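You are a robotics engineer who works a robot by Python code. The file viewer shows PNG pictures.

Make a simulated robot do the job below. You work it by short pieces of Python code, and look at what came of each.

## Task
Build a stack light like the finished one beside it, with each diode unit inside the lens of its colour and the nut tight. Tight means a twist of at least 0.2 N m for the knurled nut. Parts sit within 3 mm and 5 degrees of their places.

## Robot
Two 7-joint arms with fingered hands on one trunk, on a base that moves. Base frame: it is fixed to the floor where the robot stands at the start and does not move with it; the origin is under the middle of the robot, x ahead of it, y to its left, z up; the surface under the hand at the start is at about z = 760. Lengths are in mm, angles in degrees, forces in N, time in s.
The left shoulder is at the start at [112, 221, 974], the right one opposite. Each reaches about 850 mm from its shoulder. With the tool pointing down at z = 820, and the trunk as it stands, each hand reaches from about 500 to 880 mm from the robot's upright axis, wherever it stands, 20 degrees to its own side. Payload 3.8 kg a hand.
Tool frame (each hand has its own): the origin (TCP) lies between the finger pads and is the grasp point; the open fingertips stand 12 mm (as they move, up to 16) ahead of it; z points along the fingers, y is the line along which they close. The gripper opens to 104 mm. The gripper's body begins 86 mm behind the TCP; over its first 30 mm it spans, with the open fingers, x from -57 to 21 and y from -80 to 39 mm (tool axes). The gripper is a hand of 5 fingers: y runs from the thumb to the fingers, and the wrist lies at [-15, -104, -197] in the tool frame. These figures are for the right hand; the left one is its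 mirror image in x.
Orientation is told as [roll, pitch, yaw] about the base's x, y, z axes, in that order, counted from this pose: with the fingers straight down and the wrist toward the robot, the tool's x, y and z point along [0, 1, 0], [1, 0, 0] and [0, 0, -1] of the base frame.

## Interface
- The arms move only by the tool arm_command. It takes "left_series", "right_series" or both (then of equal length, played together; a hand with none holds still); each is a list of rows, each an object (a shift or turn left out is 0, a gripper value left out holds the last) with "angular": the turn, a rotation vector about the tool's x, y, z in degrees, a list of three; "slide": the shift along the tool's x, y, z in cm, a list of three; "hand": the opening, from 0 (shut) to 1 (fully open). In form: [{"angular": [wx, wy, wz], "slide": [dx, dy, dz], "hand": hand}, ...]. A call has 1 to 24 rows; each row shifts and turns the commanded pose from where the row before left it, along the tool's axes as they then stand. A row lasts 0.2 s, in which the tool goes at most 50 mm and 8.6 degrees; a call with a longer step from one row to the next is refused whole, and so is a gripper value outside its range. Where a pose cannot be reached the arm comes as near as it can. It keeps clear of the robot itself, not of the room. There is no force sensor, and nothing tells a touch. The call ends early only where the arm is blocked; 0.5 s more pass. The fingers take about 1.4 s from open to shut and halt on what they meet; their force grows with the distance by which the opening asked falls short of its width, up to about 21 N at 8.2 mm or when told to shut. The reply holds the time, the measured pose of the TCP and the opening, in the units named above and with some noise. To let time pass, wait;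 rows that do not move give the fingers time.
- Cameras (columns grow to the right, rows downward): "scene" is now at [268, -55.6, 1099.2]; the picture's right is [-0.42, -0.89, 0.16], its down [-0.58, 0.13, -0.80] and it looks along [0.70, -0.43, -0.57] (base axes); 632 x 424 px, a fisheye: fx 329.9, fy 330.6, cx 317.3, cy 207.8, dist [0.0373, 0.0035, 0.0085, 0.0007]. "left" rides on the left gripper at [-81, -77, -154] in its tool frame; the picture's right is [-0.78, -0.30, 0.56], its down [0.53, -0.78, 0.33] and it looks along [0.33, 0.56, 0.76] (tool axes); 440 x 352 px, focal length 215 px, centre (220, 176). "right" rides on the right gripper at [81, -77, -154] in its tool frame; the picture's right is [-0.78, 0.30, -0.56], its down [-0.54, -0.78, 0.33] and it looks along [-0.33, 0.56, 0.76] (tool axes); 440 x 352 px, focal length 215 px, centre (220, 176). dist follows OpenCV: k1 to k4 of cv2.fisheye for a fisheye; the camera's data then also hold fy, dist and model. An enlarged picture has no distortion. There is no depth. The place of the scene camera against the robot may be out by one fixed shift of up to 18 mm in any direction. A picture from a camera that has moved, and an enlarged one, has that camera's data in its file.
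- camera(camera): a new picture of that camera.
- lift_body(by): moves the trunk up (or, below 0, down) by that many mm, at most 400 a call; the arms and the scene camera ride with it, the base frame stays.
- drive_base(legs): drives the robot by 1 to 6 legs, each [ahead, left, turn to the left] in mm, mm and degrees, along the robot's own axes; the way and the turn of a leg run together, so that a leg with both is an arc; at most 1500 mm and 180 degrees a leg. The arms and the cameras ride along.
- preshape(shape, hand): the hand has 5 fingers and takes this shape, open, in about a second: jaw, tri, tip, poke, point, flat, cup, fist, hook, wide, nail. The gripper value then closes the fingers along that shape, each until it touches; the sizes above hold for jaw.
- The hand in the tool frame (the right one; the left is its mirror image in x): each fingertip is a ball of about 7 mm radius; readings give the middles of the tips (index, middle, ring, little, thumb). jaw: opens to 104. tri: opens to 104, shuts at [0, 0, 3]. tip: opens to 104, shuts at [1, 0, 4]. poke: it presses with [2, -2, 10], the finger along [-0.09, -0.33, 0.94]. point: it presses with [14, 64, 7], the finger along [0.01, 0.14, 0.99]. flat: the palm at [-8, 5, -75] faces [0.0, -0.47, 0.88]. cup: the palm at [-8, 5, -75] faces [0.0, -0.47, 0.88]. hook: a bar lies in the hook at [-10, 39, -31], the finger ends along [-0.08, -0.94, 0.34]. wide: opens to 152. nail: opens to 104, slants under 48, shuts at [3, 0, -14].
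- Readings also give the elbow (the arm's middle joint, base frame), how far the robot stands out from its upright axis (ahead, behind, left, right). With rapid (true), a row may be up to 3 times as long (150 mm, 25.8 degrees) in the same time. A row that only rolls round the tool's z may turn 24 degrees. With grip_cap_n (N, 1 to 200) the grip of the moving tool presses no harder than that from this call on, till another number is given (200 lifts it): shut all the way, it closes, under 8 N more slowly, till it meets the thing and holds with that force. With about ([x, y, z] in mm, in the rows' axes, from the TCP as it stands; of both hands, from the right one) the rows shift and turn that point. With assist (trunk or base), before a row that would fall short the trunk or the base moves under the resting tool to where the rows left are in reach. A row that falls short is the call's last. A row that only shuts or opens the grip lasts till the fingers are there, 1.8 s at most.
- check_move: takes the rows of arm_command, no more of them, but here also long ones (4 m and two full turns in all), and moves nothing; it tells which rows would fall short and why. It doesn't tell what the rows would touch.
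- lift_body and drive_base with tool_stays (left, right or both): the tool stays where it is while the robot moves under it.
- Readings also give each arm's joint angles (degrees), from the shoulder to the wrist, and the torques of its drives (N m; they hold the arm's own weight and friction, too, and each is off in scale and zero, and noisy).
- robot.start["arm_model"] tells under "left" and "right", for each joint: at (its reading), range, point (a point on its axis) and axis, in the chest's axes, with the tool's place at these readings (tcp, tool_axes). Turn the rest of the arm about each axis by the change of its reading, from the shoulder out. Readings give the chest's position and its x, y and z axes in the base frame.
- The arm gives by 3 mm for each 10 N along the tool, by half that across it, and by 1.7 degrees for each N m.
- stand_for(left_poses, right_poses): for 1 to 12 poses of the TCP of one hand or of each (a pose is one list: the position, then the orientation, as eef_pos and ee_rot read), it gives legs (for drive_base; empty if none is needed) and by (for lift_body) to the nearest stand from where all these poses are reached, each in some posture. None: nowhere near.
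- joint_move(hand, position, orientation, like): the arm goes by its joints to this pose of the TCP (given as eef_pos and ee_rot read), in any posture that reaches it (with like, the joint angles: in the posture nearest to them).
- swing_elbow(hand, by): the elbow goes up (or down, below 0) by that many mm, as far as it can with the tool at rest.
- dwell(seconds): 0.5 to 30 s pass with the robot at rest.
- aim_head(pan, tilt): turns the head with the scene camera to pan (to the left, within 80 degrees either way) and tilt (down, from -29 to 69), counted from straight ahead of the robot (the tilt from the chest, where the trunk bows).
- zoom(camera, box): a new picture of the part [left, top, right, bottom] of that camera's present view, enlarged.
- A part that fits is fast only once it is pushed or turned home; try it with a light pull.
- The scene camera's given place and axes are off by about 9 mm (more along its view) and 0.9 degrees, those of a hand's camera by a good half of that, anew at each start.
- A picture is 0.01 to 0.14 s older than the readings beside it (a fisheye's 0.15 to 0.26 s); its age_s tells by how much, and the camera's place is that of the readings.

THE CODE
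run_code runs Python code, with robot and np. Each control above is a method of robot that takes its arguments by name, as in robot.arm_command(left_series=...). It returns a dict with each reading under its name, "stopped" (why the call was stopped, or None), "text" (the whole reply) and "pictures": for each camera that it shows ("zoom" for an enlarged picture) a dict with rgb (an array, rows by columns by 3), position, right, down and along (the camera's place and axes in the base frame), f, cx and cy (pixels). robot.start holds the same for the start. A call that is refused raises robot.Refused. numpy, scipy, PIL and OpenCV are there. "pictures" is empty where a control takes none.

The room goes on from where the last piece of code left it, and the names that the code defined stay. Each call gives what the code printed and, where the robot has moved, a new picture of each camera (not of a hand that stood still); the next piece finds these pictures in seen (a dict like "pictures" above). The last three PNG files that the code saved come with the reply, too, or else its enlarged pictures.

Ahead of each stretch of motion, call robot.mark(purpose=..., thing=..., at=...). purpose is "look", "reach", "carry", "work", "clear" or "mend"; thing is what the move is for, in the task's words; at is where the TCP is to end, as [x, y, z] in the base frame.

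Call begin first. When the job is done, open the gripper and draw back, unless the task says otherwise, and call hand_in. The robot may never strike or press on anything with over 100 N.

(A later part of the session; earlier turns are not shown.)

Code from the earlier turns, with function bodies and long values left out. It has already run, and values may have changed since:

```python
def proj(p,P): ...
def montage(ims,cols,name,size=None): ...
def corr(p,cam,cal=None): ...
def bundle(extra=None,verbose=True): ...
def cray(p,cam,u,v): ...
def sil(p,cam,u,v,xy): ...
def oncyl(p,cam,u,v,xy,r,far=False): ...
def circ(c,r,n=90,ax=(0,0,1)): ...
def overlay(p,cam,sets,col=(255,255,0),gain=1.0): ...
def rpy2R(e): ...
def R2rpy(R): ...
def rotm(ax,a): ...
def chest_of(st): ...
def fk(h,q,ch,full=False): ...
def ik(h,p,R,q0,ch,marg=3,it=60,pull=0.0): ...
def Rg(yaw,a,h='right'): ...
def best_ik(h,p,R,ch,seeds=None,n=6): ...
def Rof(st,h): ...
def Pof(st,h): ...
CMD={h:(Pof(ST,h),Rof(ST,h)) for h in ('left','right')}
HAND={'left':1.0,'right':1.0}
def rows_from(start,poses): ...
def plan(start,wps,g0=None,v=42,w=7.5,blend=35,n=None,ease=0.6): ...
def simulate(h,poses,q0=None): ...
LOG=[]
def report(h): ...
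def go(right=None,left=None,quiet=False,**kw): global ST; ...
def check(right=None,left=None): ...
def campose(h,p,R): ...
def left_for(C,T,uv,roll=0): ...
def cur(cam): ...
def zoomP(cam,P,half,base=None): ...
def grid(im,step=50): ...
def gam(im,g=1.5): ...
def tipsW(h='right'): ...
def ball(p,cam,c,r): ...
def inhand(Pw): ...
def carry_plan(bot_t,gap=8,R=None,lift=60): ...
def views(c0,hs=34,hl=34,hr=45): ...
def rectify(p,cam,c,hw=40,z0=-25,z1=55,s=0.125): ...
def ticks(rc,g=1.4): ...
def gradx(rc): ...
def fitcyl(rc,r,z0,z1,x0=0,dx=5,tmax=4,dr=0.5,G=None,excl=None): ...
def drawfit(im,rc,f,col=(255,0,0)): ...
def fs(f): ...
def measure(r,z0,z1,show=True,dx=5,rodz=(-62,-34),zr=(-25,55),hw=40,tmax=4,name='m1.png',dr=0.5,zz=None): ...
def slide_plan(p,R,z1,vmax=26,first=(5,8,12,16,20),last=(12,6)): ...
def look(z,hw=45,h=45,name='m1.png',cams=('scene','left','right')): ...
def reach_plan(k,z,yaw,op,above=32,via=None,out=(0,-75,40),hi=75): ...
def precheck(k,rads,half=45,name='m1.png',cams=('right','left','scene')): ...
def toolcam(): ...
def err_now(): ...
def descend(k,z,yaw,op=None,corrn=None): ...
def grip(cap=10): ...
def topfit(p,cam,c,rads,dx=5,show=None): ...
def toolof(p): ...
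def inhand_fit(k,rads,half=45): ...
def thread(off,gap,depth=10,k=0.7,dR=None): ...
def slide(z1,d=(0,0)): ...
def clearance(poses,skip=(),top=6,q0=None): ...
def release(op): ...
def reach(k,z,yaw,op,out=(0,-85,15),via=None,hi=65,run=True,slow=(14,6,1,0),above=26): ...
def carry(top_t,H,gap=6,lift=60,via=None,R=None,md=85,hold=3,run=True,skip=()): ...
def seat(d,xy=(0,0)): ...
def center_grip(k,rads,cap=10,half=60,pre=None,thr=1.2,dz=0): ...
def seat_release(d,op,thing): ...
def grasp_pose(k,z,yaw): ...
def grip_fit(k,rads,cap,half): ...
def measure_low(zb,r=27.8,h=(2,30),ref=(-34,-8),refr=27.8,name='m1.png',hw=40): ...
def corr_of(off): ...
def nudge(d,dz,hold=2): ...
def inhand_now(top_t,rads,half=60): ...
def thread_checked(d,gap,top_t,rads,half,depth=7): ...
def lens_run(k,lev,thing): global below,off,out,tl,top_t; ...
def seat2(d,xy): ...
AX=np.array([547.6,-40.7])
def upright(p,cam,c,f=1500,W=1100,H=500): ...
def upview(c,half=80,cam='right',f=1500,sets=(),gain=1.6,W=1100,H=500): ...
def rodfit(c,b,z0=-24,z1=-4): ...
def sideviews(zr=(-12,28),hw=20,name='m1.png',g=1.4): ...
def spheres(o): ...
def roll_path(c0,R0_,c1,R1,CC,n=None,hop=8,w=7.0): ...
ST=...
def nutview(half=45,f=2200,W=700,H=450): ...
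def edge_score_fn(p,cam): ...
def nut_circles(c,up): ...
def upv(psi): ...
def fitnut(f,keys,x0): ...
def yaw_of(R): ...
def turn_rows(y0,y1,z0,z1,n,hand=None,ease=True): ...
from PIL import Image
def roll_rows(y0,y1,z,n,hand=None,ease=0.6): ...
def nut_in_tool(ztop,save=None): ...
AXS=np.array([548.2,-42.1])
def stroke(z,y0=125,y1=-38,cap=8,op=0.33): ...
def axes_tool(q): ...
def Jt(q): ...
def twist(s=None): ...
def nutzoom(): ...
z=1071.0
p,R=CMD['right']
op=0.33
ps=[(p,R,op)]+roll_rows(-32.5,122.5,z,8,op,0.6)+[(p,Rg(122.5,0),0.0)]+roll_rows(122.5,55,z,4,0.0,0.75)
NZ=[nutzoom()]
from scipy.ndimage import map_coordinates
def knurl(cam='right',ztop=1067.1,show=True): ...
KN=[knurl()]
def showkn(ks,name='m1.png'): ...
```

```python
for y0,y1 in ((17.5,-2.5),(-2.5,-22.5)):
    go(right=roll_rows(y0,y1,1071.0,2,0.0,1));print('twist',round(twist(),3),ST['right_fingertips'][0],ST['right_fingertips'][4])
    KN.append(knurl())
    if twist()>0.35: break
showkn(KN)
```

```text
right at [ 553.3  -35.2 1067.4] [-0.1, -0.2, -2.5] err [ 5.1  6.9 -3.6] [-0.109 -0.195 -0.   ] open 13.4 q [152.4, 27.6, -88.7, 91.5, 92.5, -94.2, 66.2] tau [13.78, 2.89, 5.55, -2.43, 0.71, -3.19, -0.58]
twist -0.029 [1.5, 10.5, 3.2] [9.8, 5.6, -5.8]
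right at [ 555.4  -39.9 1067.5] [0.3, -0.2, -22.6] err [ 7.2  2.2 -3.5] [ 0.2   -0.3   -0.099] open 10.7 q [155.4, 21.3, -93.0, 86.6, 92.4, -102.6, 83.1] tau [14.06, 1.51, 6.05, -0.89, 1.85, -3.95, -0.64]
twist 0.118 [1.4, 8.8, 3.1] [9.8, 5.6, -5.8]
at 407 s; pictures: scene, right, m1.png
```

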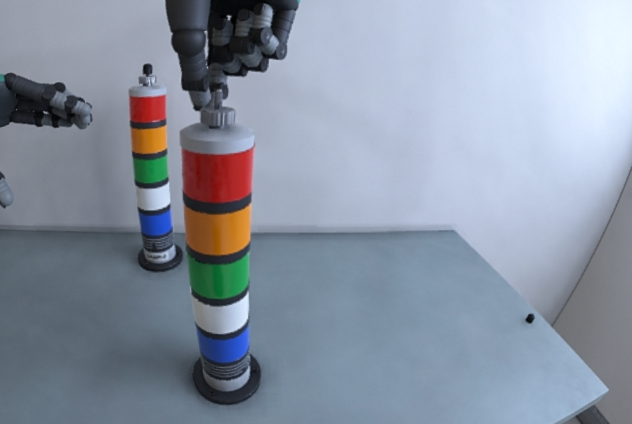

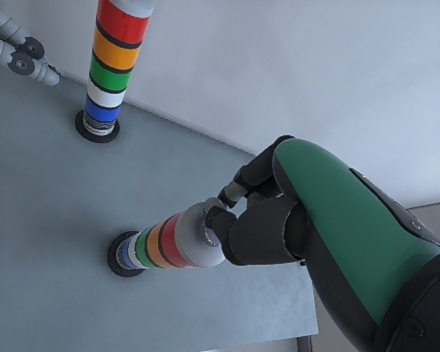

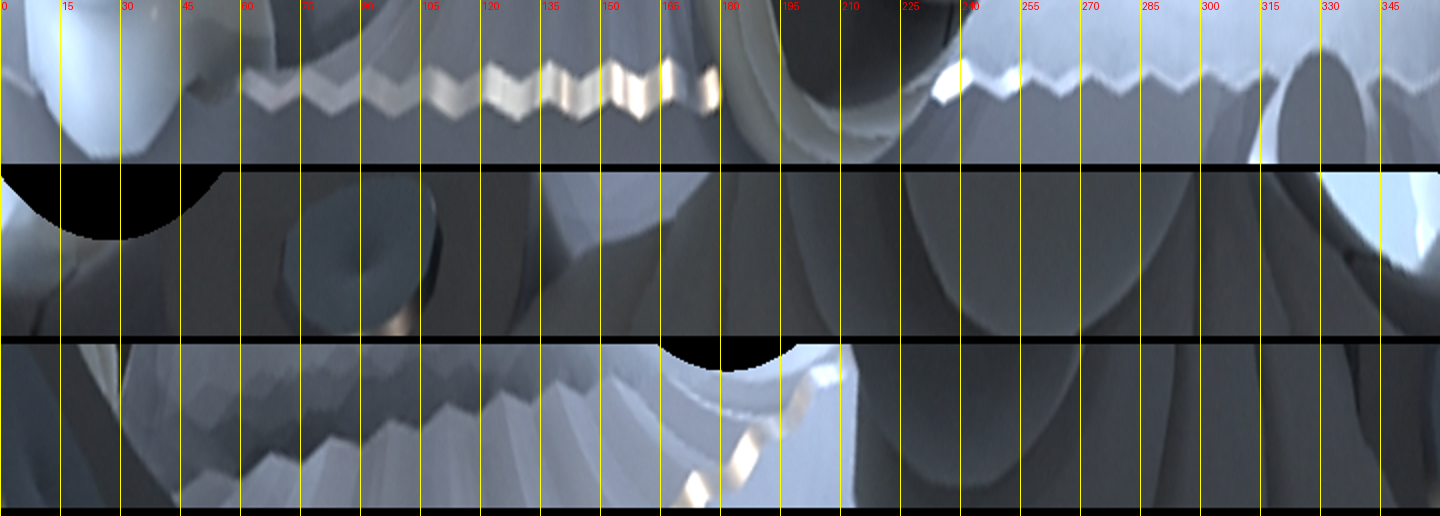

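```python
o=sideviews(zr=(-40,14),hw=36)
print(ST['text'])
```

```text
time_s: 406.8
left_eef_pos: [616.8, 131.5, 1021.3]
left_ee_rot: [-47.2, -29.0, -34.5]
left_opening: 103.9
left_shape: jaw
left_fingertips: [[-5.0, 57.4, 2.7], [10.5, 59.4, 4.2], [28.2, 60.0, -0.3], [43.5, 57.5, -19.6], [-0.8, -58.7, 1.9]]
left_joint angles: [80.1, 39.2, -19.4, 86.8, 109.7, -72.0, 1.8]
left_joint torques: [10.73, 3.58, 6.39, 2.8, 0.64, 0.87, -0.05]
left_elbow: [328.6, 397.4, 871.2]
right_eef_pos: [555.4, -39.9, 1067.5]
right_ee_rot: [0.3, -0.2, -22.6]
right_opening: 10.7
right_shape: tip
right_fingertips: [[1.4, 8.8, 3.1], [-8.5, -3.1, -59.5], [-25.1, -3.8, -65.2], [-36.8, -6.0, -71.5], [9.8, 5.6, -5.8]]
right_joint angles: [155.4, 21.3, -93.0, 86.6, 92.4, -102.6, 83.1]
right_joint torques: [14.06, 1.51, 6.05, -0.89, 1.85, -3.95, -0.64]
right_elbow: [319.1, -297.7, 1165.9]
right joints allow a turn about the tool's z of: [50.0, -150.0]
trunk travel left (down, up): [-76.0, 381.0]
robot x, y, heading: [0.0, -1.8, 0.2]
stands out: [700.0, 317.0, 472.0, 363.0]
chest position: [79.3, 0.2, 984.7]
chest axes: [[0.929, -0.0008, -0.37], [0.0005, 1.0, -0.0009], [0.37, 0.0006, 0.929]]
head pan, tilt: [-17.9, 6.0]
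at 407 s; pictures: m1.png
```

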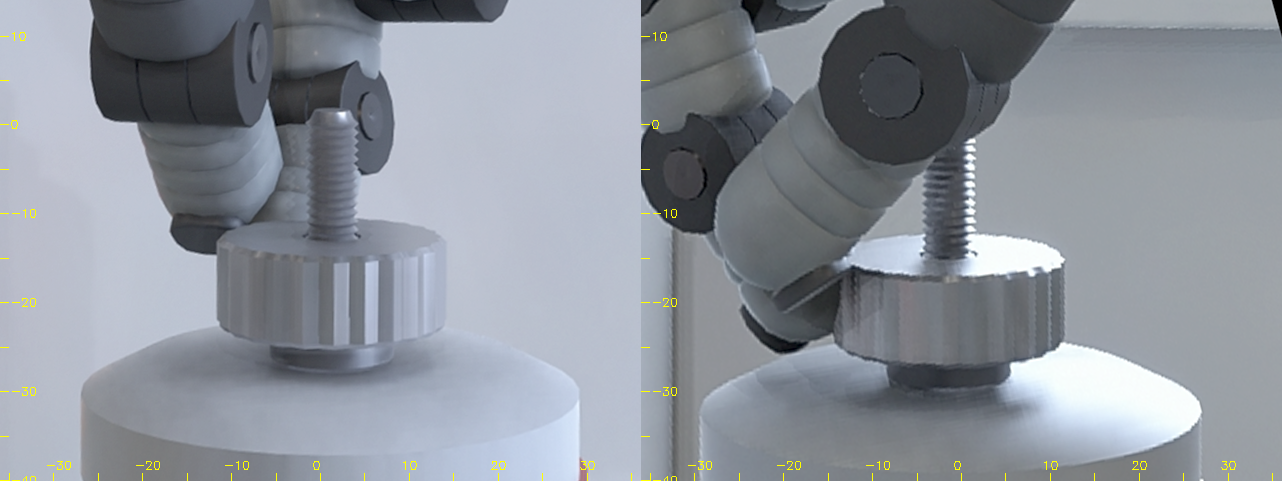

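```python
for l in LOG:
    if l['right_shape']=='tri' and l['time_s']>230: print(l['time_s'],l['right_eef_pos'],l['right_ee_rot'],l['right_opening'],l['right_fingertips'])
print()
for l in LOG[-8:]:
    q=l['right_joint angles'];print(l['time_s'],l['right_ee_rot'][2],l['right_opening'],l['right_fingertips'][0],l['right_fingertips'][4],l['right_joint torques'],round(twist(l),3))
```

```text
266.3 [610.0, -327.5, 773.8] [0.1, 0.1, -0.1] 76.1 [[9.7, 45.4, 4.2], [-8.4, 44.3, 4.5], [-25.0, -7.0, -56.2], [-35.7, -8.4, -62.5], [0.2, -45.0, 2.2]]
268.0 [610.0, -327.4, 773.4] [0.1, 0.2, -0.1] 49.2 [[8.9, 27.0, 4.6], [-8.8, 27.7, 3.9], [-26.0, -6.7, -57.3], [-35.1, -8.4, -63.4], [0.2, -37.1, 3.1]]
269.3 [609.6, -327.3, 811.4] [0.1, 0.2, -0.1] 46.5 [[8.9, 26.4, 4.3], [-9.2, 27.2, 3.8], [-25.1, -6.1, -65.1], [-37.4, -5.2, -70.1], [0.2, -37.1, 3.1]]
272.9 [551.9, -41.1, 1102.9] [0.0, 0.3, 7.9] 45.6 [[8.9, 26.4, 4.3], [-9.2, 27.2, 3.8], [-25.1, -3.6, -65.7], [-37.3, -5.2, -70.7], [0.2, -37.1, 3.1]]
274.4 [550.5, -40.2, 1089.5] [0.0, 0.3, 7.9] 45.6 [[8.9, 26.4, 4.3], [-9.2, 27.2, 3.8], [-25.1, -3.6, -65.7], [-37.3, -5.2, -70.7], [0.2, -37.1, 3.1]]
276.3 [550.4, -40.1, 1052.2] [0.0, 0.2, 7.9] 45.6 [[8.9, 26.4, 4.3], [-9.2, 27.2, 3.8], [-25.1, -3.6, -65.7], [-37.3, -5.2, -70.7], [0.2, -37.1, 3.1]]
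278.0 [549.9, -39.7, 1052.0] [0.0, 0.3, 7.9] 74.9 [[9.3, 44.0, 3.7], [-9.7, 43.7, 3.6], [-24.6, -5.8, -55.9], [-36.7, -9.2, -62.8], [0.0, -46.3, 2.4]]
281.5 [815.4, -69.7, 792.5] [-0.1, 0.1, 11.9] 43.8 [[9.0, 28.9, 3.9], [-8.4, 29.4, 3.6], [-25.2, -7.2, -55.0], [-35.8, -7.9, -62.1], [0.8, -30.5, 2.8]]
282.6 [815.4, -70.2, 773.3] [-0.1, 0.1, 11.9] 39.4 [[8.5, 26.1, 4.4], [-8.4, 26.2, 3.3], [-25.2, -7.2, -55.0], [-36.1, -8.0, -61.0], [-0.6, -27.1, 3.3]]
283.9 [815.3, -70.1, 773.6] [-0.1, 0.1, 11.9] 19.8 [[7.7, 15.1, 4.2], [-8.5, 15.3, 4.5], [-25.2, -7.2, -55.0], [-36.6, -8.1, -62.4], [-0.1, -21.1, 3.3]]
285.1 [808.5, -76.8, 816.7] [-0.1, 0.0, 11.9] 17.7 [[8.8, 13.2, 4.9], [-9.3, 16.2, 4.0], [-25.1, -6.2, -64.1], [-37.2, -6.3, -68.4], [-0.5, -19.0, 3.1]]
288.5 [547.9, -38.9, 1102.8] [-0.1, 0.0, 8.3] 0.0 [[7.8, 3.0, 3.2], [-10.1, 2.9, 2.1], [-25.1, -4.7, -65.0], [-38.0, -6.7, -70.4], [0.5, -3.6, 2.1]]
292.0 [771.3, -136.5, 792.8] [0.0, -0.1, 24.9] 40.9 [[9.1, 27.8, 3.3], [-9.3, 28.3, 3.2], [-24.3, -7.0, -55.8], [-36.6, -8.1, -62.6], [-0.7, -29.4, 2.5]]
293.3 [770.9, -135.9, 772.4] [0.0, -0.1, 24.9] 39.3 [[9.7, 25.9, 4.2], [-9.2, 25.7, 4.1], [-24.3, -7.0, -55.8], [-36.6, -8.1, -62.6], [-0.7, -27.4, 3.1]]
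294.0 [769.7, -134.5, 773.0] [0.1, 0.2, 24.9] 26.2 [[8.9, 18.4, 4.0], [-9.1, 18.2, 4.2], [-24.3, -7.0, -55.8], [-36.6, -8.1, -62.6], [-0.6, -24.6, 3.0]]
295.6 [772.8, -135.1, 788.0] [0.0, -0.1, 24.9] 15.8 [[7.8, 14.1, 6.2], [-8.9, 13.7, 3.8], [-24.7, -6.8, -63.1], [-35.7, -6.5, -67.7], [0.1, -21.7, 3.8]]
300.6 [714.3, -130.8, 918.1] [-0.1, -0.1, 18.0] 2.2 [[9.2, 7.4, 3.8], [-7.7, 6.7, 3.6], [-25.0, -8.6, -54.9], [-36.3, -7.6, -61.9], [0.0, -11.7, 3.2]]

395.8 69.6 18.6 [0.9, 16.3, 3.7] [-1.1, -18.1, 3.1] [14.81, -0.27, 6.39, -1.87, 0.19, 1.03, 0.06] -0.006
397.0 19.8 18.6 [-0.3, 17.4, 4.3] [-2.0, -17.3, 2.8] [13.52, -0.46, 6.16, -3.96, -0.26, 0.02, 0.07] 0.095
398.1 -10.1 18.5 [-0.3, 17.4, 4.3] [-0.9, -17.3, 3.2] [13.14, 0.78, 5.82, -3.96, -0.46, -0.1, 0.03] 0.044
398.9 -32.3 18.9 [-0.3, 17.4, 4.3] [-0.9, -17.3, 3.2] [13.55, 1.9, 4.83, -3.77, -0.16, -0.44, 0.03] 0.099
403.8 54.8 19.0 [3.7, 14.8, 4.0] [-6.4, -18.5, 1.9] [14.15, 0.16, 5.96, -2.45, -0.32, 0.29, 0.1] 0.142
404.9 17.7 18.0 [3.7, 16.0, 3.0] [-1.6, -17.9, 2.6] [13.41, -0.67, 5.69, -3.02, -0.21, -0.24, 0.15] 0.226
405.8 -2.5 13.4 [1.5, 10.5, 3.2] [9.8, 5.6, -5.8] [13.78, 2.89, 5.55, -2.43, 0.71, -3.19, -0.58] -0.029
406.8 -22.6 10.7 [1.4, 8.8, 3.1] [9.8, 5.6, -5.8] [14.06, 1.51, 6.05, -0.89, 1.85, -3.95, -0.64] 0.118
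at 407 s; pictures: none, as the robot has not moved
```

```python
robot.mark(purpose='mend',thing='knurled nut',at=[556,-34,1102])
p,R=CMD['right'];xt,yt=R[:,0],R[:,1]
ps=[(p+8*xt+10*yt+[0,0,1],R,0.0),(p+11*xt+13*yt+[0,0,9],R,0.0),(p+11*xt+13*yt+[0,0,22],R,0.0),(p+9*xt+11*yt+[0,0,31],R,0.0)]
go(right=ps,grip_cap_n=2);print(ST['right_fingertips'])
o=sideviews(zr=(-40,24),hw=36)
```

```text
right at [ 559.   -35.2 1100.9] [-0.3, 0.1, -22.6] err [-2.807  2.795 -1.1  ] [-0.239  0.207 -0.1  ] open 0.0 q [157.2, 17.2, -93.0, 77.8, 93.4, -104.3, 77.8] tau [12.93, 1.89, 4.72, -3.6, -0.64, 0.18, 0.04]
[[2.2, 4.4, 3.6], [-8.6, -4.1, -47.0], [-24.6, -6.8, -56.1], [-35.9, -9.1, -62.0], [0.6, -8.2, 3.3]]
at 408 s; pictures: scene, right, left, m1.png
```

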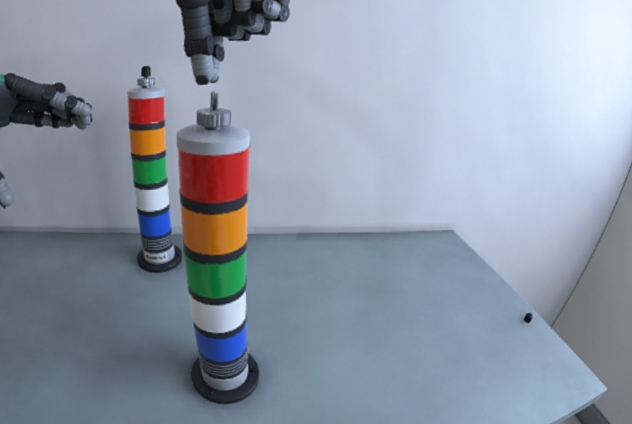

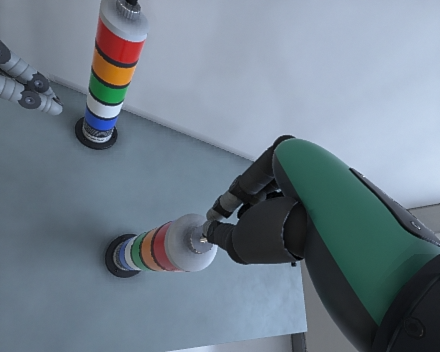

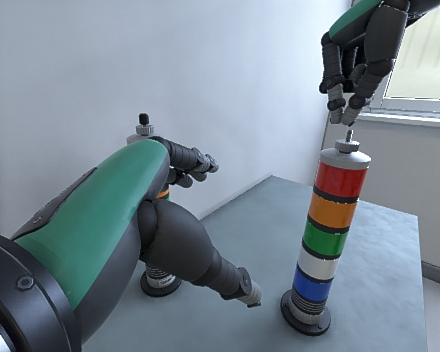

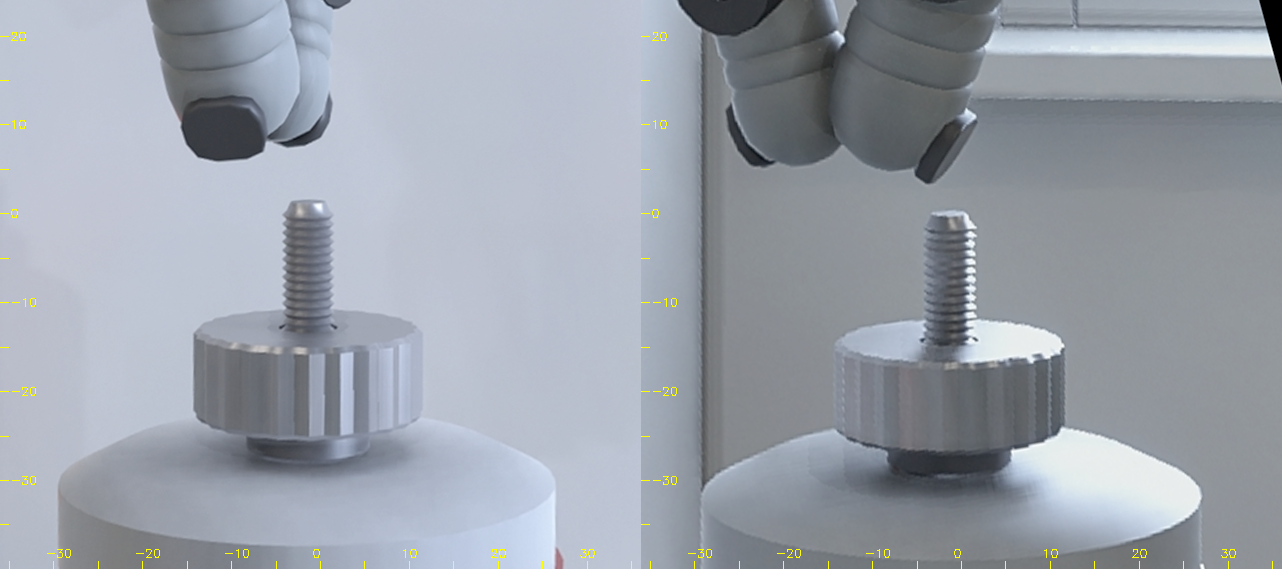

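```python
robot.mark(purpose='reach',thing='knurled nut',at=[548,-39,1068])
ST=robot.preshape(shape='tri',hand='right');HAND['right']=1.0
NT=np.array([0,-2.3,0.]);ZT=1069.5
def tpose(y,z=None,g=None):
    R=Rg(y,0);return (np.r_[AXS,ZT if z is None else z]-R@NT,R,g)
p0=CMD['right'][0];Y0=70;pe=tpose(Y0)[0]
ys=np.array([-12,6,26,46,62,70.]);ps=[]
# sideways first, then down; the hand turns all the way
n=12;wt=np.ones(n);wt[0]=0.7;wt[-1]=0.6;T=np.cumsum(wt)/wt.sum()
for t in T:
    y=-22.5+(Y0+22.5)*t;q,R,_=tpose(y)
    a=min(1,t/0.4);b=np.clip((t-0.2)/0.7,0,1);b=b*b*(3-2*b)
    ps.append((np.r_[p0[:2]+(q[:2]-p0[:2])*a,p0[2]+(ZT-p0[2])*b],R,float(1+(0.37-1)*min(1,t/0.75))))
ps.append(ps[-1])
go(right=ps,grip_cap_n=200);print(ST['right_fingertips'],'twist',twist())
print(nut_in_tool(1067.1,'m2.png'))
o=sideviews(zr=(-36,8),hw=36)
KN=KN[:1]+[knurl()];showkn(KN,'m3.png')
```

```text
right at [ 547.8  -38.9 1068. ] [-0.1, 0.3, 70.0] err [-1.187  1.039 -1.5  ] [-0.316  0.009  0.   ] open 37.2 q [135.1, 32.1, -72.2, 80.0, 115.3, -86.2, -11.7] tau [14.41, 0.04, 5.88, -1.54, 0.16, 0.76, 0.08]
[[8.6, 26.5, 3.9], [-9.2, 25.7, 3.6], [-24.6, -6.8, -56.1], [-34.9, -8.7, -62.0], [-0.4, -27.1, 2.9]] twist 0.03049905368870245
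(array([ 546.5 ,  -42.64, 1067.1 ]), array([-0.64 , -2.647,  1.889]), array([ 546.806,  -39.928, 1068.98 ]))
at 412 s; pictures: scene, right, m2.png, m1.png, m3.png
```

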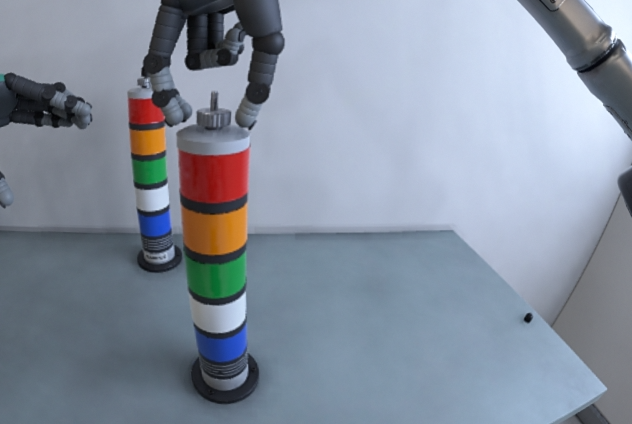

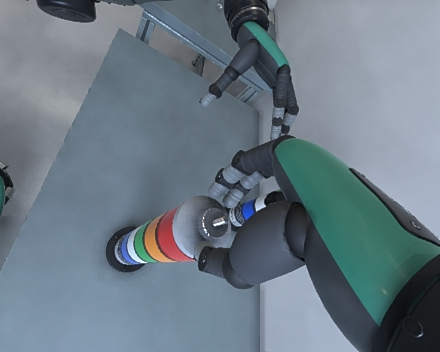

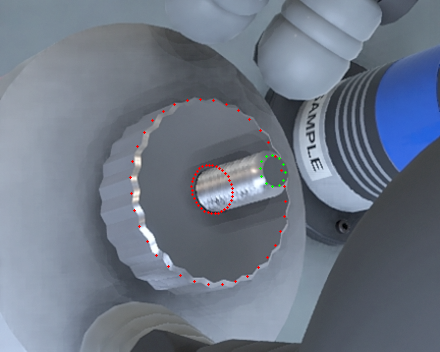

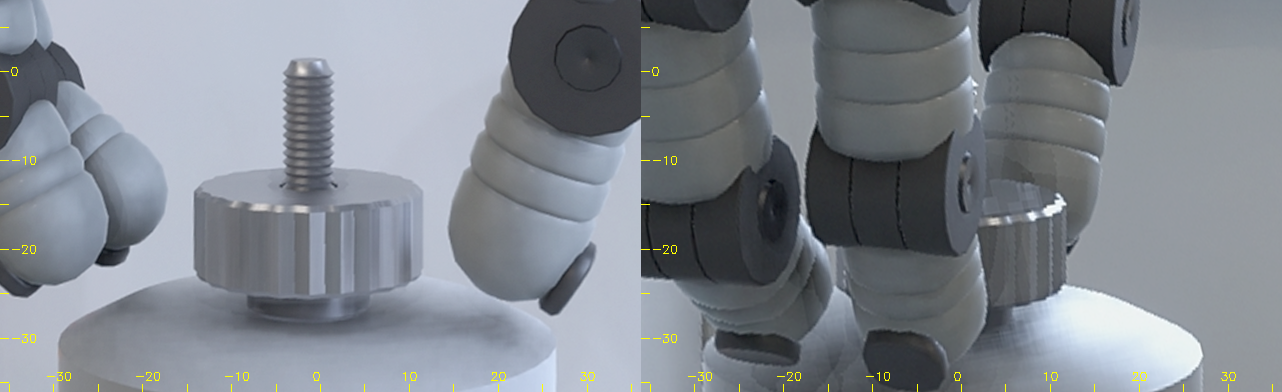

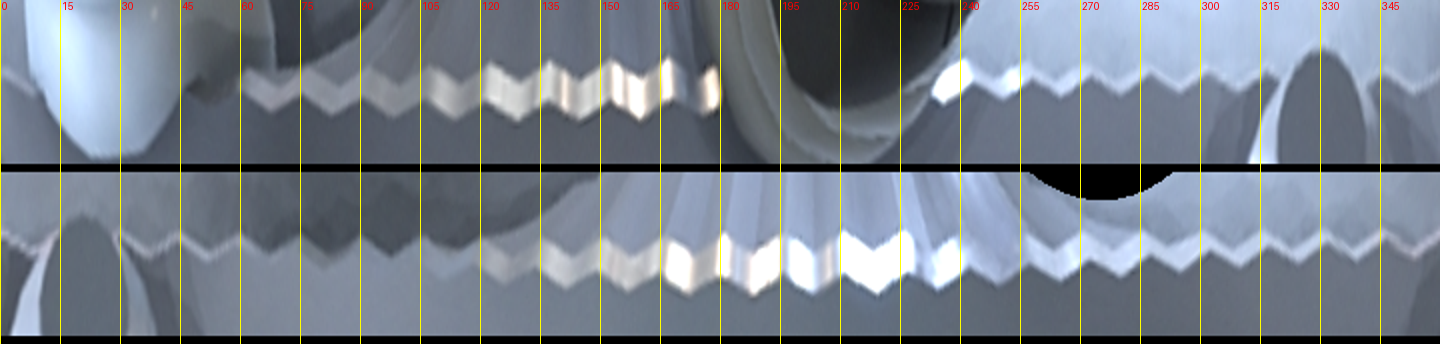

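```python
robot.mark(purpose='work',thing='knurled nut',at=[548,-39,1068])
p,R=CMD['right']
go(right=[(p,R,0.0)],grip_cap_n=200);print('twist',round(twist(),3),ST['right_fingertips'])
KN=KN[-1:]
Y=70
def step(d):
    global Y
    n=int(np.ceil(d/8.4));go(right=[tpose(Y-d*(i+1)/n,g=0.0) for i in range(n)]);Y-=d
    f=ST['right_fingertips'];print('   twist',round(twist(),3),f[0],f[1],f[4]);KN.append(knurl())
step(12)
showkn(KN,'m2.png');o=sideviews(zr=(-36,8),hw=36)
```

```text
right at [ 547.6  -38.8 1068.3] [0.0, 0.2, 70.0] err [-1.387  1.139 -1.2  ] [-0.188  0.068 -0.   ] open 14.5 q [135.0, 32.1, -72.2, 79.9, 115.4, -86.3, -11.7] tau [14.45, 0.91, 5.96, -2.6, -0.33, 0.62, -0.06]
twist -0.028 [[9.0, 11.8, 5.3], [-8.9, 12.5, 3.7], [-25.1, -6.7, -63.0], [-35.7, -7.6, -67.8], [-0.1, -19.9, 2.8]]
right at [ 547.1  -38.  1069.3] [0.2, 0.0, 58.4] err [-2.319  2.149 -0.2  ] [0.105 0.17  0.4  ] open 13.6 q [136.9, 34.1, -74.0, 84.8, 110.6, -83.7, 1.3] tau [14.01, 0.92, 5.48, -3.53, -0.74, 0.52, -0.02]
   twist 0.068 [9.0, 11.3, 3.9] [-9.0, 13.6, 3.8] [-4.4, -20.1, 2.7]
at 415 s; pictures: scene, right, m2.png, m1.png
```

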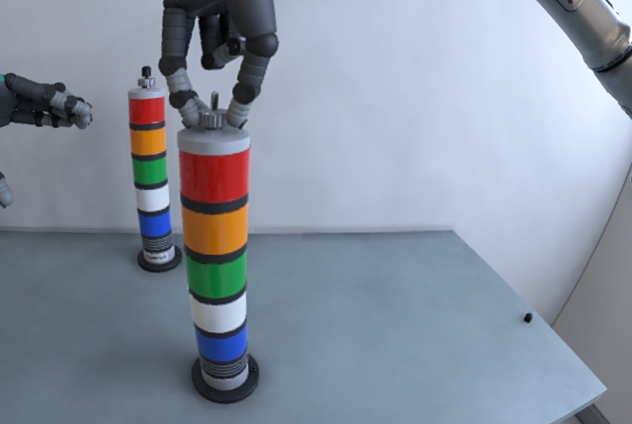

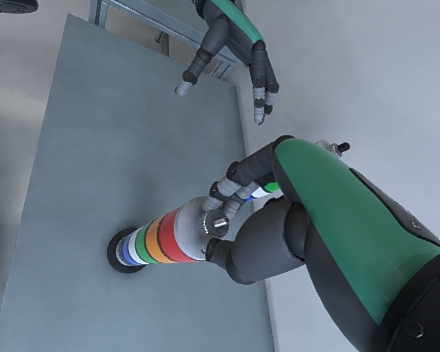

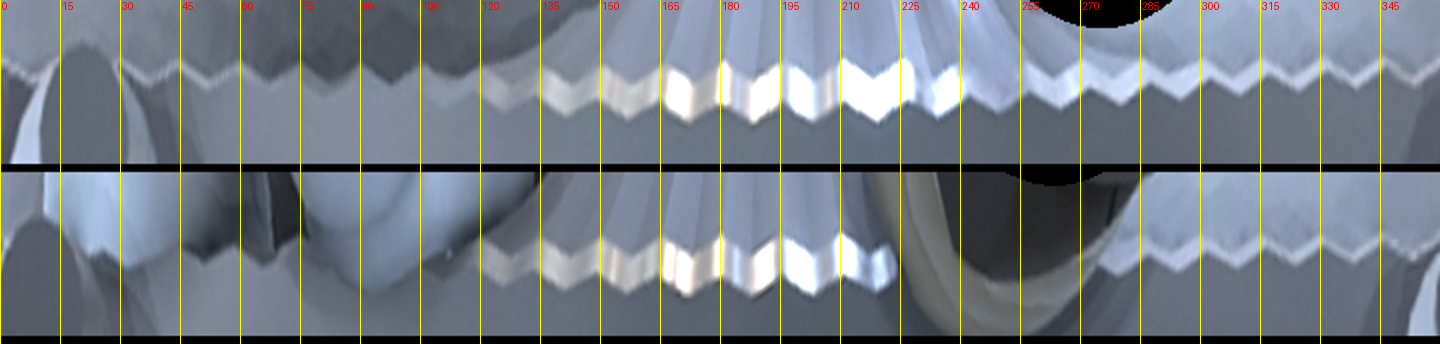

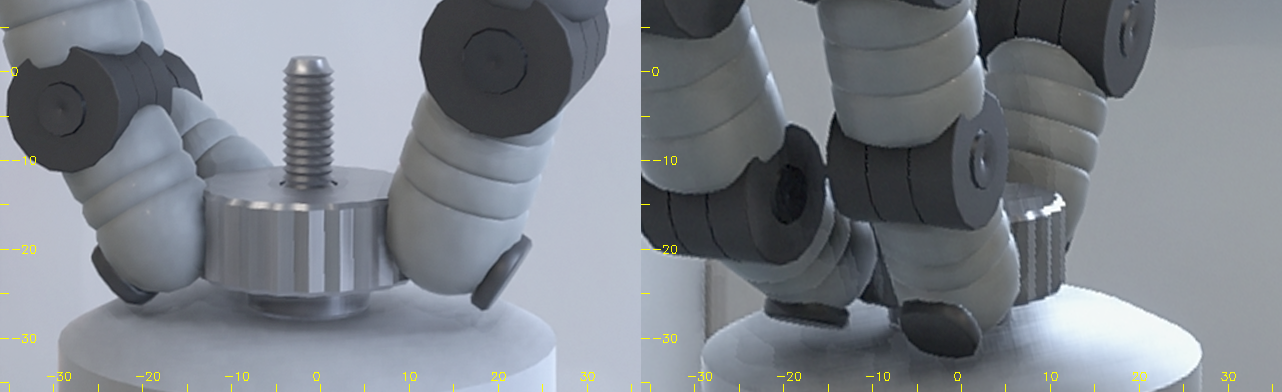

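```python
for i in range(2):
    step(12)
    f=ST['right_fingertips']
    if abs(f[4][0])>8.5 or f[4][1]>-16 or twist()>0.36: break
showkn(KN,'m2.png');o=sideviews(zr=(-36,8),hw=36)
```

```text
right at [ 546.4  -38.5 1067.9] [0.2, 0.0, 46.6] err [-3.398  1.946 -1.6  ] [0.138 0.145 0.6  ] open 13.6 q [142.1, 35.1, -78.4, 88.3, 107.4, -82.1, 14.4] tau [12.69, 1.58, 4.78, -4.36, -1.4, 0.15, -0.05]
   twist 0.144 [8.7, 10.0, 4.7] [-8.1, 14.6, 3.5] [-2.9, -18.6, 2.3]
right at [ 546.6  -37.5 1068.2] [0.1, 0.3, 34.5] err [-3.507  3.314 -1.3  ] [-0.086  0.304  0.5  ] open 13.7 q [145.0, 34.5, -80.8, 90.7, 102.3, -83.4, 27.9] tau [13.57, 1.93, 5.15, -4.98, -1.39, -0.08, 0.01]
   twist 0.195 [8.7, 10.0, 4.7] [-9.9, 13.5, 3.2] [-0.8, -19.4, 3.6]
at 417 s; pictures: scene, right, m2.png, m1.png
```

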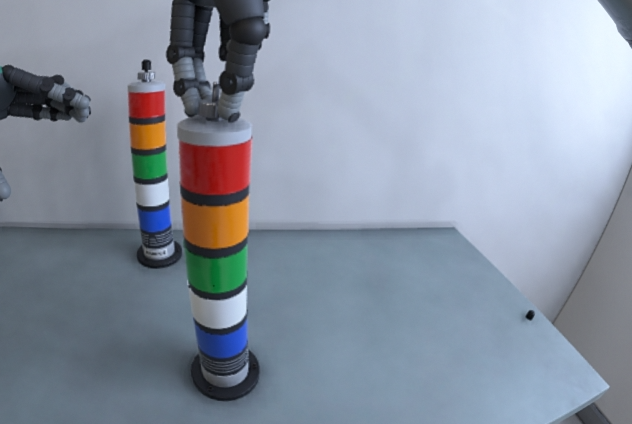

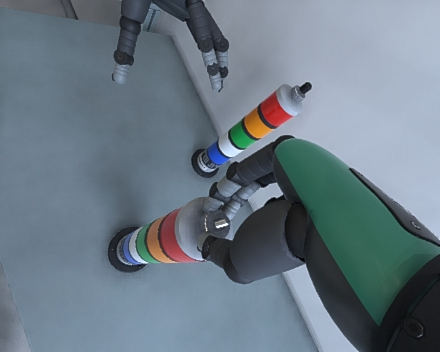

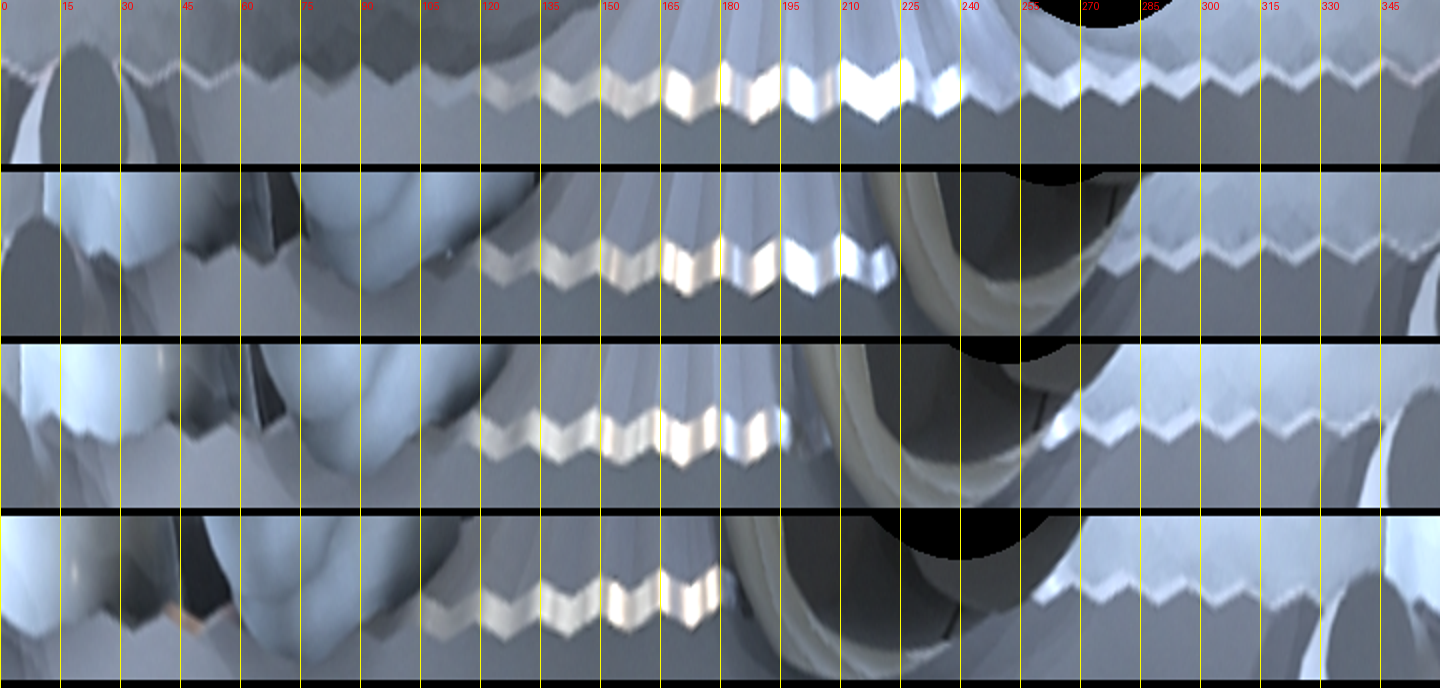

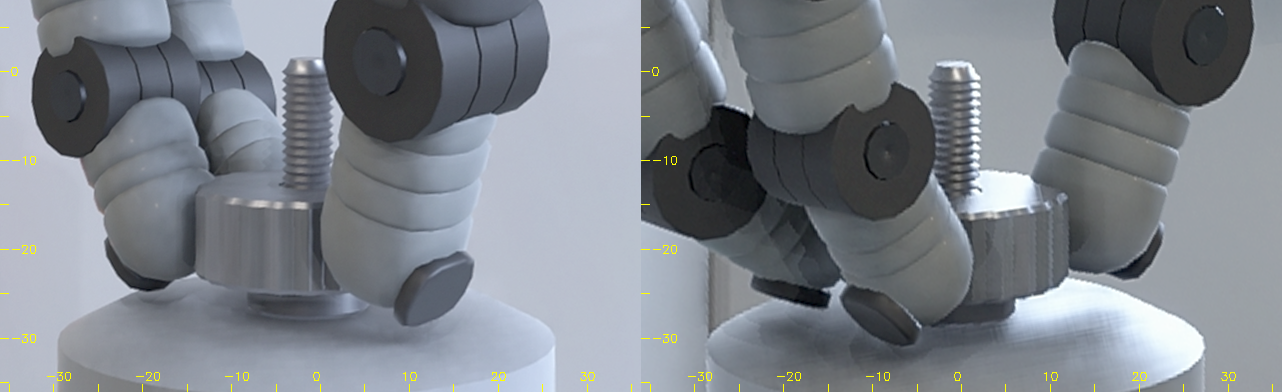

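```python
def marks(boxes):
    return [robot.zoom(camera='right',box=b)['pictures']['zoom'] for b in boxes]
pl=robot.camera(camera='right')['pictures']['right']
Image.fromarray(pl['rgb']).resize((1320,1056),Image.LANCZOS).save('m1.png')
print(pl['age_s'],pl['position'])
for l in LOG[-22:]:
    print(l['time_s'],l['right_ee_rot'],l['right_joint angles'],l['right_joint torques'],round(twist(l),3))
```

```text
0.036 [ 437.4  -14.4 1222.6]
349.0 [0.1, 0.0, -35.1] [153.7, 17.2, -91.1, 82.5, 90.8, -111.5, 93.0] [13.14, 1.13, 5.41, -4.22, -0.54, -0.14, -0.02] -0.048
355.3 [-0.1, -0.2, -38.1] [158.4, 15.6, -96.8, 81.1, 95.5, -109.7, 94.9] [12.32, 1.57, 4.78, -4.03, -0.44, -0.13, -0.01] -0.032
361.2 [0.1, -0.2, -38.1] [158.6, 15.7, -97.5, 81.3, 95.9, -109.1, 95.1] [12.98, 1.44, 4.65, -4.11, -0.26, -0.65, -0.04] 0.04
367.3 [0.2, 0.0, -38.6] [158.8, 15.5, -98.0, 81.0, 96.5, -108.9, 95.3] [12.96, 1.76, 4.59, -4.29, -0.4, -0.79, -0.11] -0.03
373.4 [0.2, -0.2, -38.2] [157.6, 16.0, -96.8, 81.7, 95.4, -109.3, 95.4] [13.11, 2.03, 4.53, -4.67, -0.53, -0.33, 0.0] 0.004
379.3 [0.0, -0.4, -38.2] [157.3, 15.9, -96.4, 81.8, 94.7, -109.7, 95.5] [12.72, 1.18, 4.52, -3.84, -0.21, -0.57, -0.11] -0.05
385.0 [-0.1, 0.0, -38.2] [158.0, 15.8, -97.0, 81.4, 95.7, -109.4, 94.9] [12.26, 2.16, 4.35, -4.52, -0.46, -0.72, -0.15] -0.093
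390.7 [0.2, 0.0, -38.0] [158.6, 15.9, -97.3, 81.6, 96.0, -109.1, 95.1] [12.37, 0.93, 4.88, -4.17, -0.08, -0.25, -0.01] 0.024
395.8 [0.1, 0.3, 69.6] [138.5, 32.8, -75.9, 79.8, 118.5, -85.0, -12.2] [14.81, -0.27, 6.39, -1.87, 0.19, 1.03, 0.06] -0.006
397.0 [0.1, -0.1, 19.8] [149.8, 33.8, -86.4, 93.5, 98.6, -84.7, 44.0] [13.52, -0.46, 6.16, -3.96, -0.26, 0.02, 0.07] 0.095
398.1 [0.0, -0.1, -10.1] [154.4, 25.8, -90.8, 90.8, 93.0, -97.2, 72.9] [13.14, 0.78, 5.82, -3.96, -0.46, -0.1, 0.03] 0.044
398.9 [-0.1, 0.0, -32.3] [156.1, 18.3, -93.9, 84.1, 93.3, -108.0, 91.0] [13.55, 1.9, 4.83, -3.77, -0.16, -0.44, 0.03] 0.099
403.8 [-0.1, 0.1, 54.8] [138.2, 34.7, -75.0, 86.3, 109.4, -83.3, 5.2] [14.15, 0.16, 5.96, -2.45, -0.32, 0.29, 0.1] 0.142
404.9 [0.0, -0.3, 17.7] [148.8, 33.3, -85.1, 93.6, 96.8, -86.3, 46.3] [13.41, -0.67, 5.69, -3.02, -0.21, -0.24, 0.15] 0.226
405.8 [-0.1, -0.2, -2.5] [152.4, 27.6, -88.7, 91.5, 92.5, -94.2, 66.2] [13.78, 2.89, 5.55, -2.43, 0.71, -3.19, -0.58] -0.029
406.8 [0.3, -0.2, -22.6] [155.4, 21.3, -93.0, 86.6, 92.4, -102.6, 83.1] [14.06, 1.51, 6.05, -0.89, 1.85, -3.95, -0.64] 0.118
408.0 [-0.3, 0.1, -22.6] [157.2, 17.2, -93.0, 77.8, 93.4, -104.3, 77.8] [12.93, 1.89, 4.72, -3.6, -0.64, 0.18, 0.04] -0.014
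412.3 [-0.1, 0.3, 70.0] [135.1, 32.1, -72.2, 80.0, 115.3, -86.2, -11.7] [14.41, 0.04, 5.88, -1.54, 0.16, 0.76, 0.08] 0.03
414.3 [0.0, 0.2, 70.0] [135.0, 32.1, -72.2, 79.9, 115.4, -86.3, -11.7] [14.45, 0.91, 5.96, -2.6, -0.33, 0.62, -0.06] -0.028
415.2 [0.2, 0.0, 58.4] [136.9, 34.1, -74.0, 84.8, 110.6, -83.7, 1.3] [14.01, 0.92, 5.48, -3.53, -0.74, 0.52, -0.02] 0.068
416.1 [0.2, 0.0, 46.6] [142.1, 35.1, -78.4, 88.3, 107.4, -82.1, 14.4] [12.69, 1.58, 4.78, -4.36, -1.4, 0.15, -0.05] 0.144
416.9 [0.1, 0.3, 34.5] [145.0, 34.5, -80.8, 90.7, 102.3, -83.4, 27.9] [13.57, 1.93, 5.15, -4.98, -1.39, -0.08, 0.01] 0.195
at 417 s; pictures: m1.png
```

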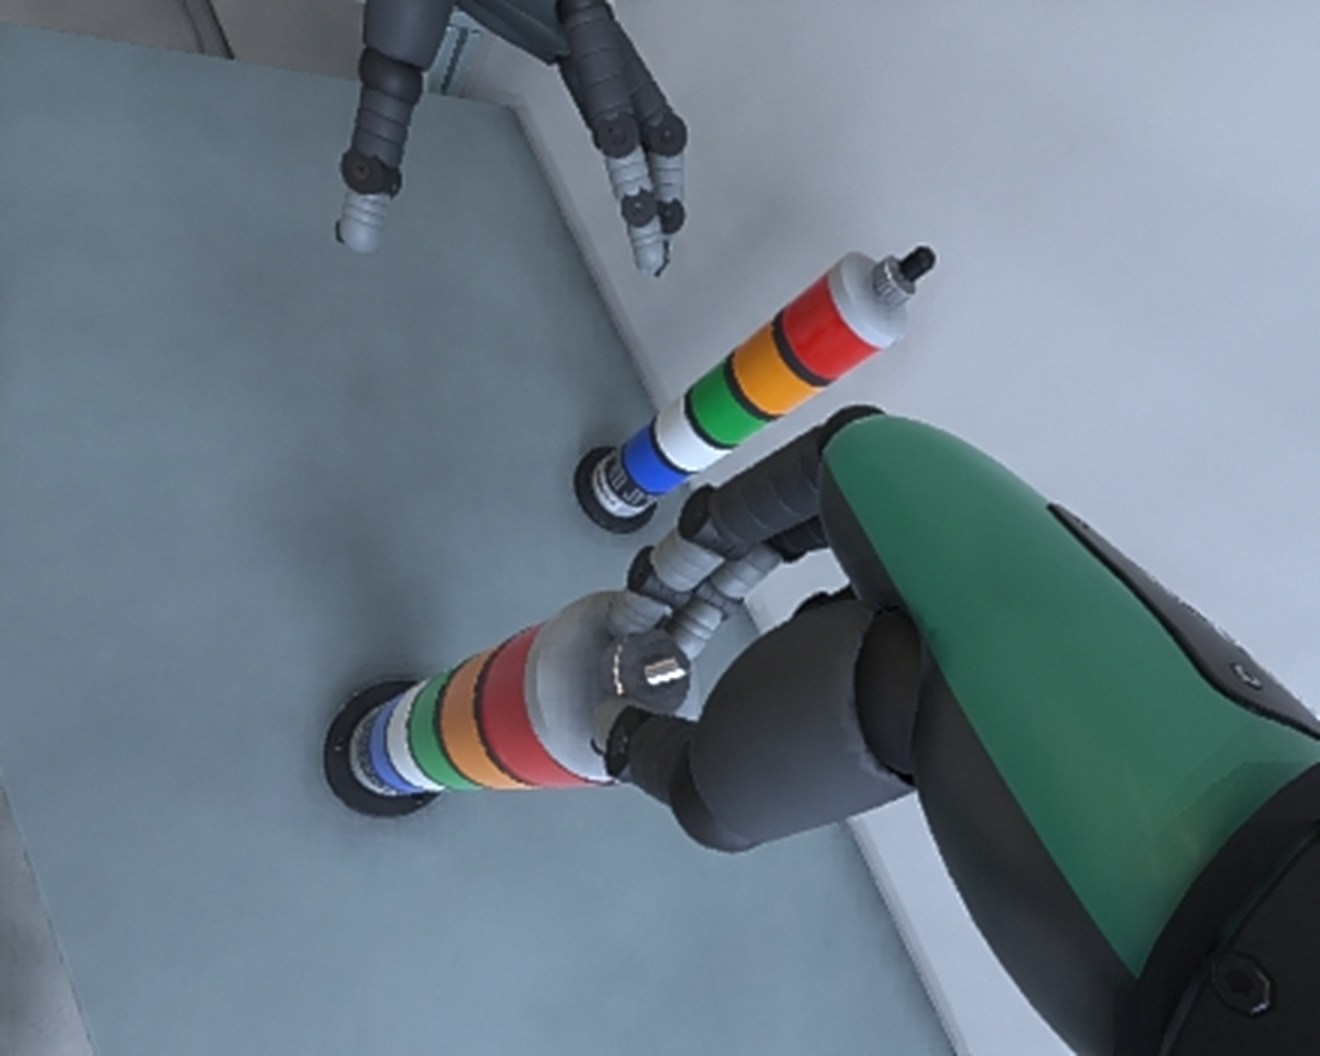

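```python
NT=np.array([1.2,-2.3,0.])
for i in range(2):
    step(11)
    f=ST['right_fingertips'];NT=np.array([2.2,-2.3,0.])
    if abs(f[4][0])>8.5 or f[4][0]>1.5 or f[4][1]>-16 or twist()>0.36: break
showkn(KN[-4:],'m2.png');o=sideviews(zr=(-36,8),hw=36)
```

```text
right at [ 548.   -38.6 1068.7] [0.2, 0.3, 23.7] err [-2.786  3.706 -0.8  ] [0.065 0.355 0.699] open 13.7 q [146.8, 33.8, -83.4, 92.6, 98.4, -84.9, 39.9] tau [12.93, 2.2, 4.5, -4.99, -1.45, -0.76, -0.07]
   twist 0.182 [8.9, 11.0, 3.8] [-9.7, 13.3, 2.7] [1.5, -19.2, 3.6]
right at [ 548.5  -37.8 1068.1] [-0.1, 0.2, 12.9] err [-2.407  5.974 -1.4  ] [-0.141  0.174  0.9  ] open 13.3 q [149.1, 31.8, -85.4, 93.0, 95.1, -88.5, 51.2] tau [12.42, 4.65, 3.13, -5.43, -1.66, -1.9, -0.27]
   twist 0.142 [9.4, 10.0, 4.8] [-8.6, 13.4, 3.9] [3.3, -16.6, 3.1]
at 419 s; pictures: scene, right, m2.png, m1.png
```

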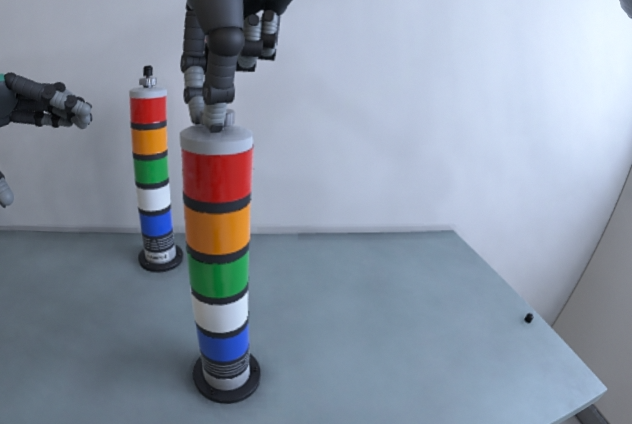

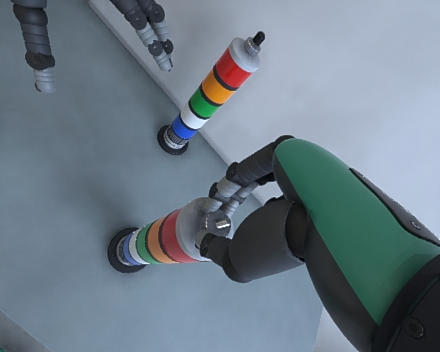

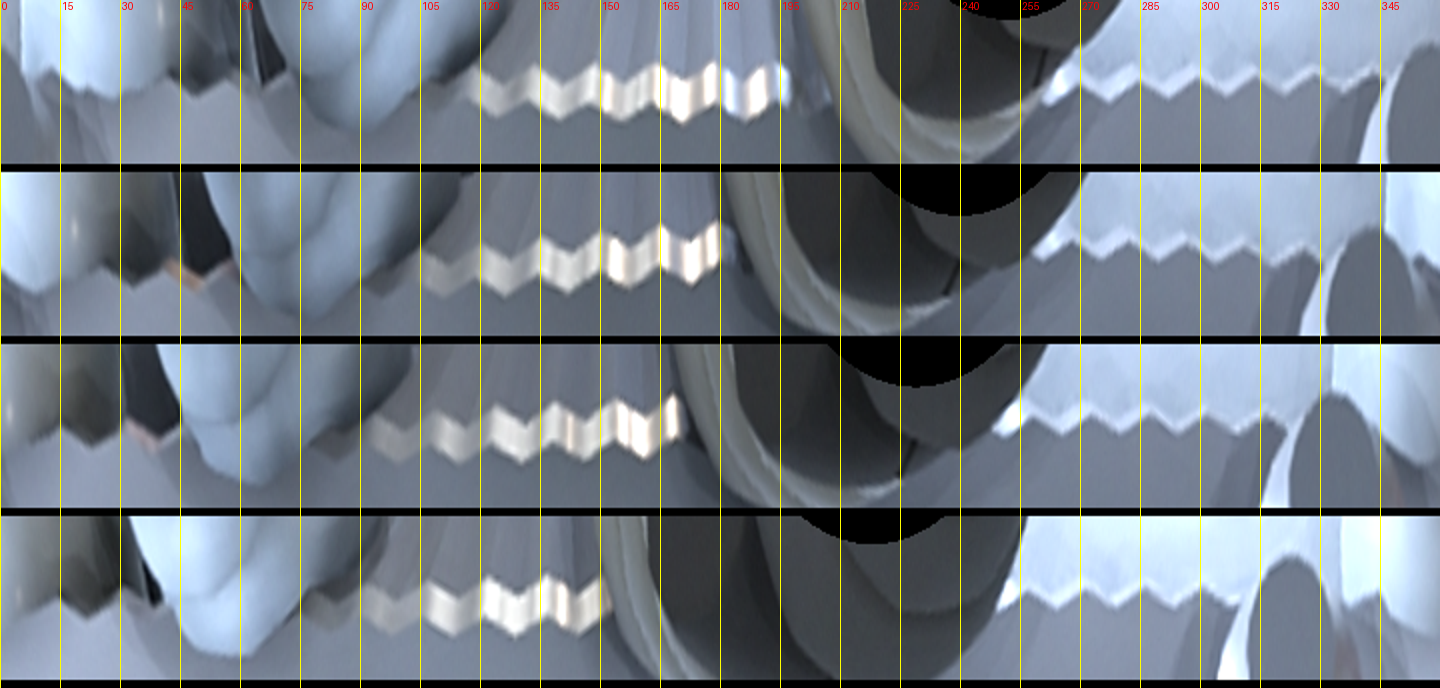

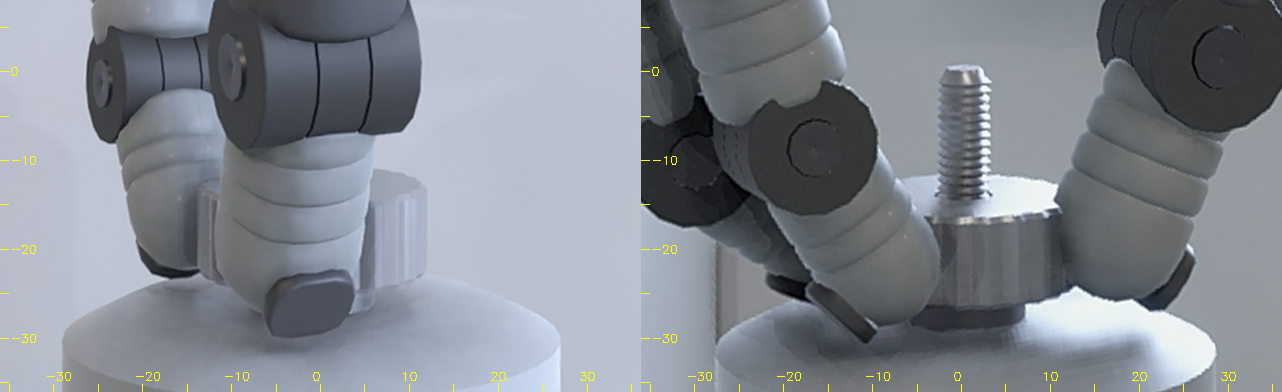

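```python
BX=[[90,215,170,279],[145,115,205,163],[225,22,285,70],[60,0,140,64],[190,200,250,248],[290,288,370,352],[0,270,80,334]]
LD=marks(BX);SL=ST
p,R=CMD['right']
robot.mark(purpose='clear',thing='knurled nut',at=[550,-42,1068])
go(right=[(p,R,0.38),(p,R,0.38)]);SU=ST
UL=marks(BX)
print(twist(SL),twist(SU),SL['right_ee_rot'],SU['right_ee_rot'],ST['right_fingertips'])
montage([x['rgb'] for x in LD+UL],7,'m1.png')
KN.append(knurl());showkn(KN[-3:],'m2.png')
```

```text
right at [ 550.   -43.8 1067.5] [-0.4, 0.2, 12.2] err [-0.907 -0.026 -2.   ] [-0.433  0.112  0.201] open 40.2 q [149.2, 32.0, -85.6, 93.0, 94.9, -88.9, 51.3] tau [12.48, -0.57, 5.69, -3.38, -0.53, 0.48, 0.02]
0.1417291532061852 -0.0398372126283465 [-0.1, 0.2, 12.9] [-0.4, 0.2, 12.2] [[8.3, 27.4, 3.9], [-7.4, 27.0, 3.5], [-25.0, -6.3, -55.7], [-35.7, -7.7, -62.4], [0.3, -28.1, 3.6]]
at 420 s; pictures: scene, right, m2.png
```

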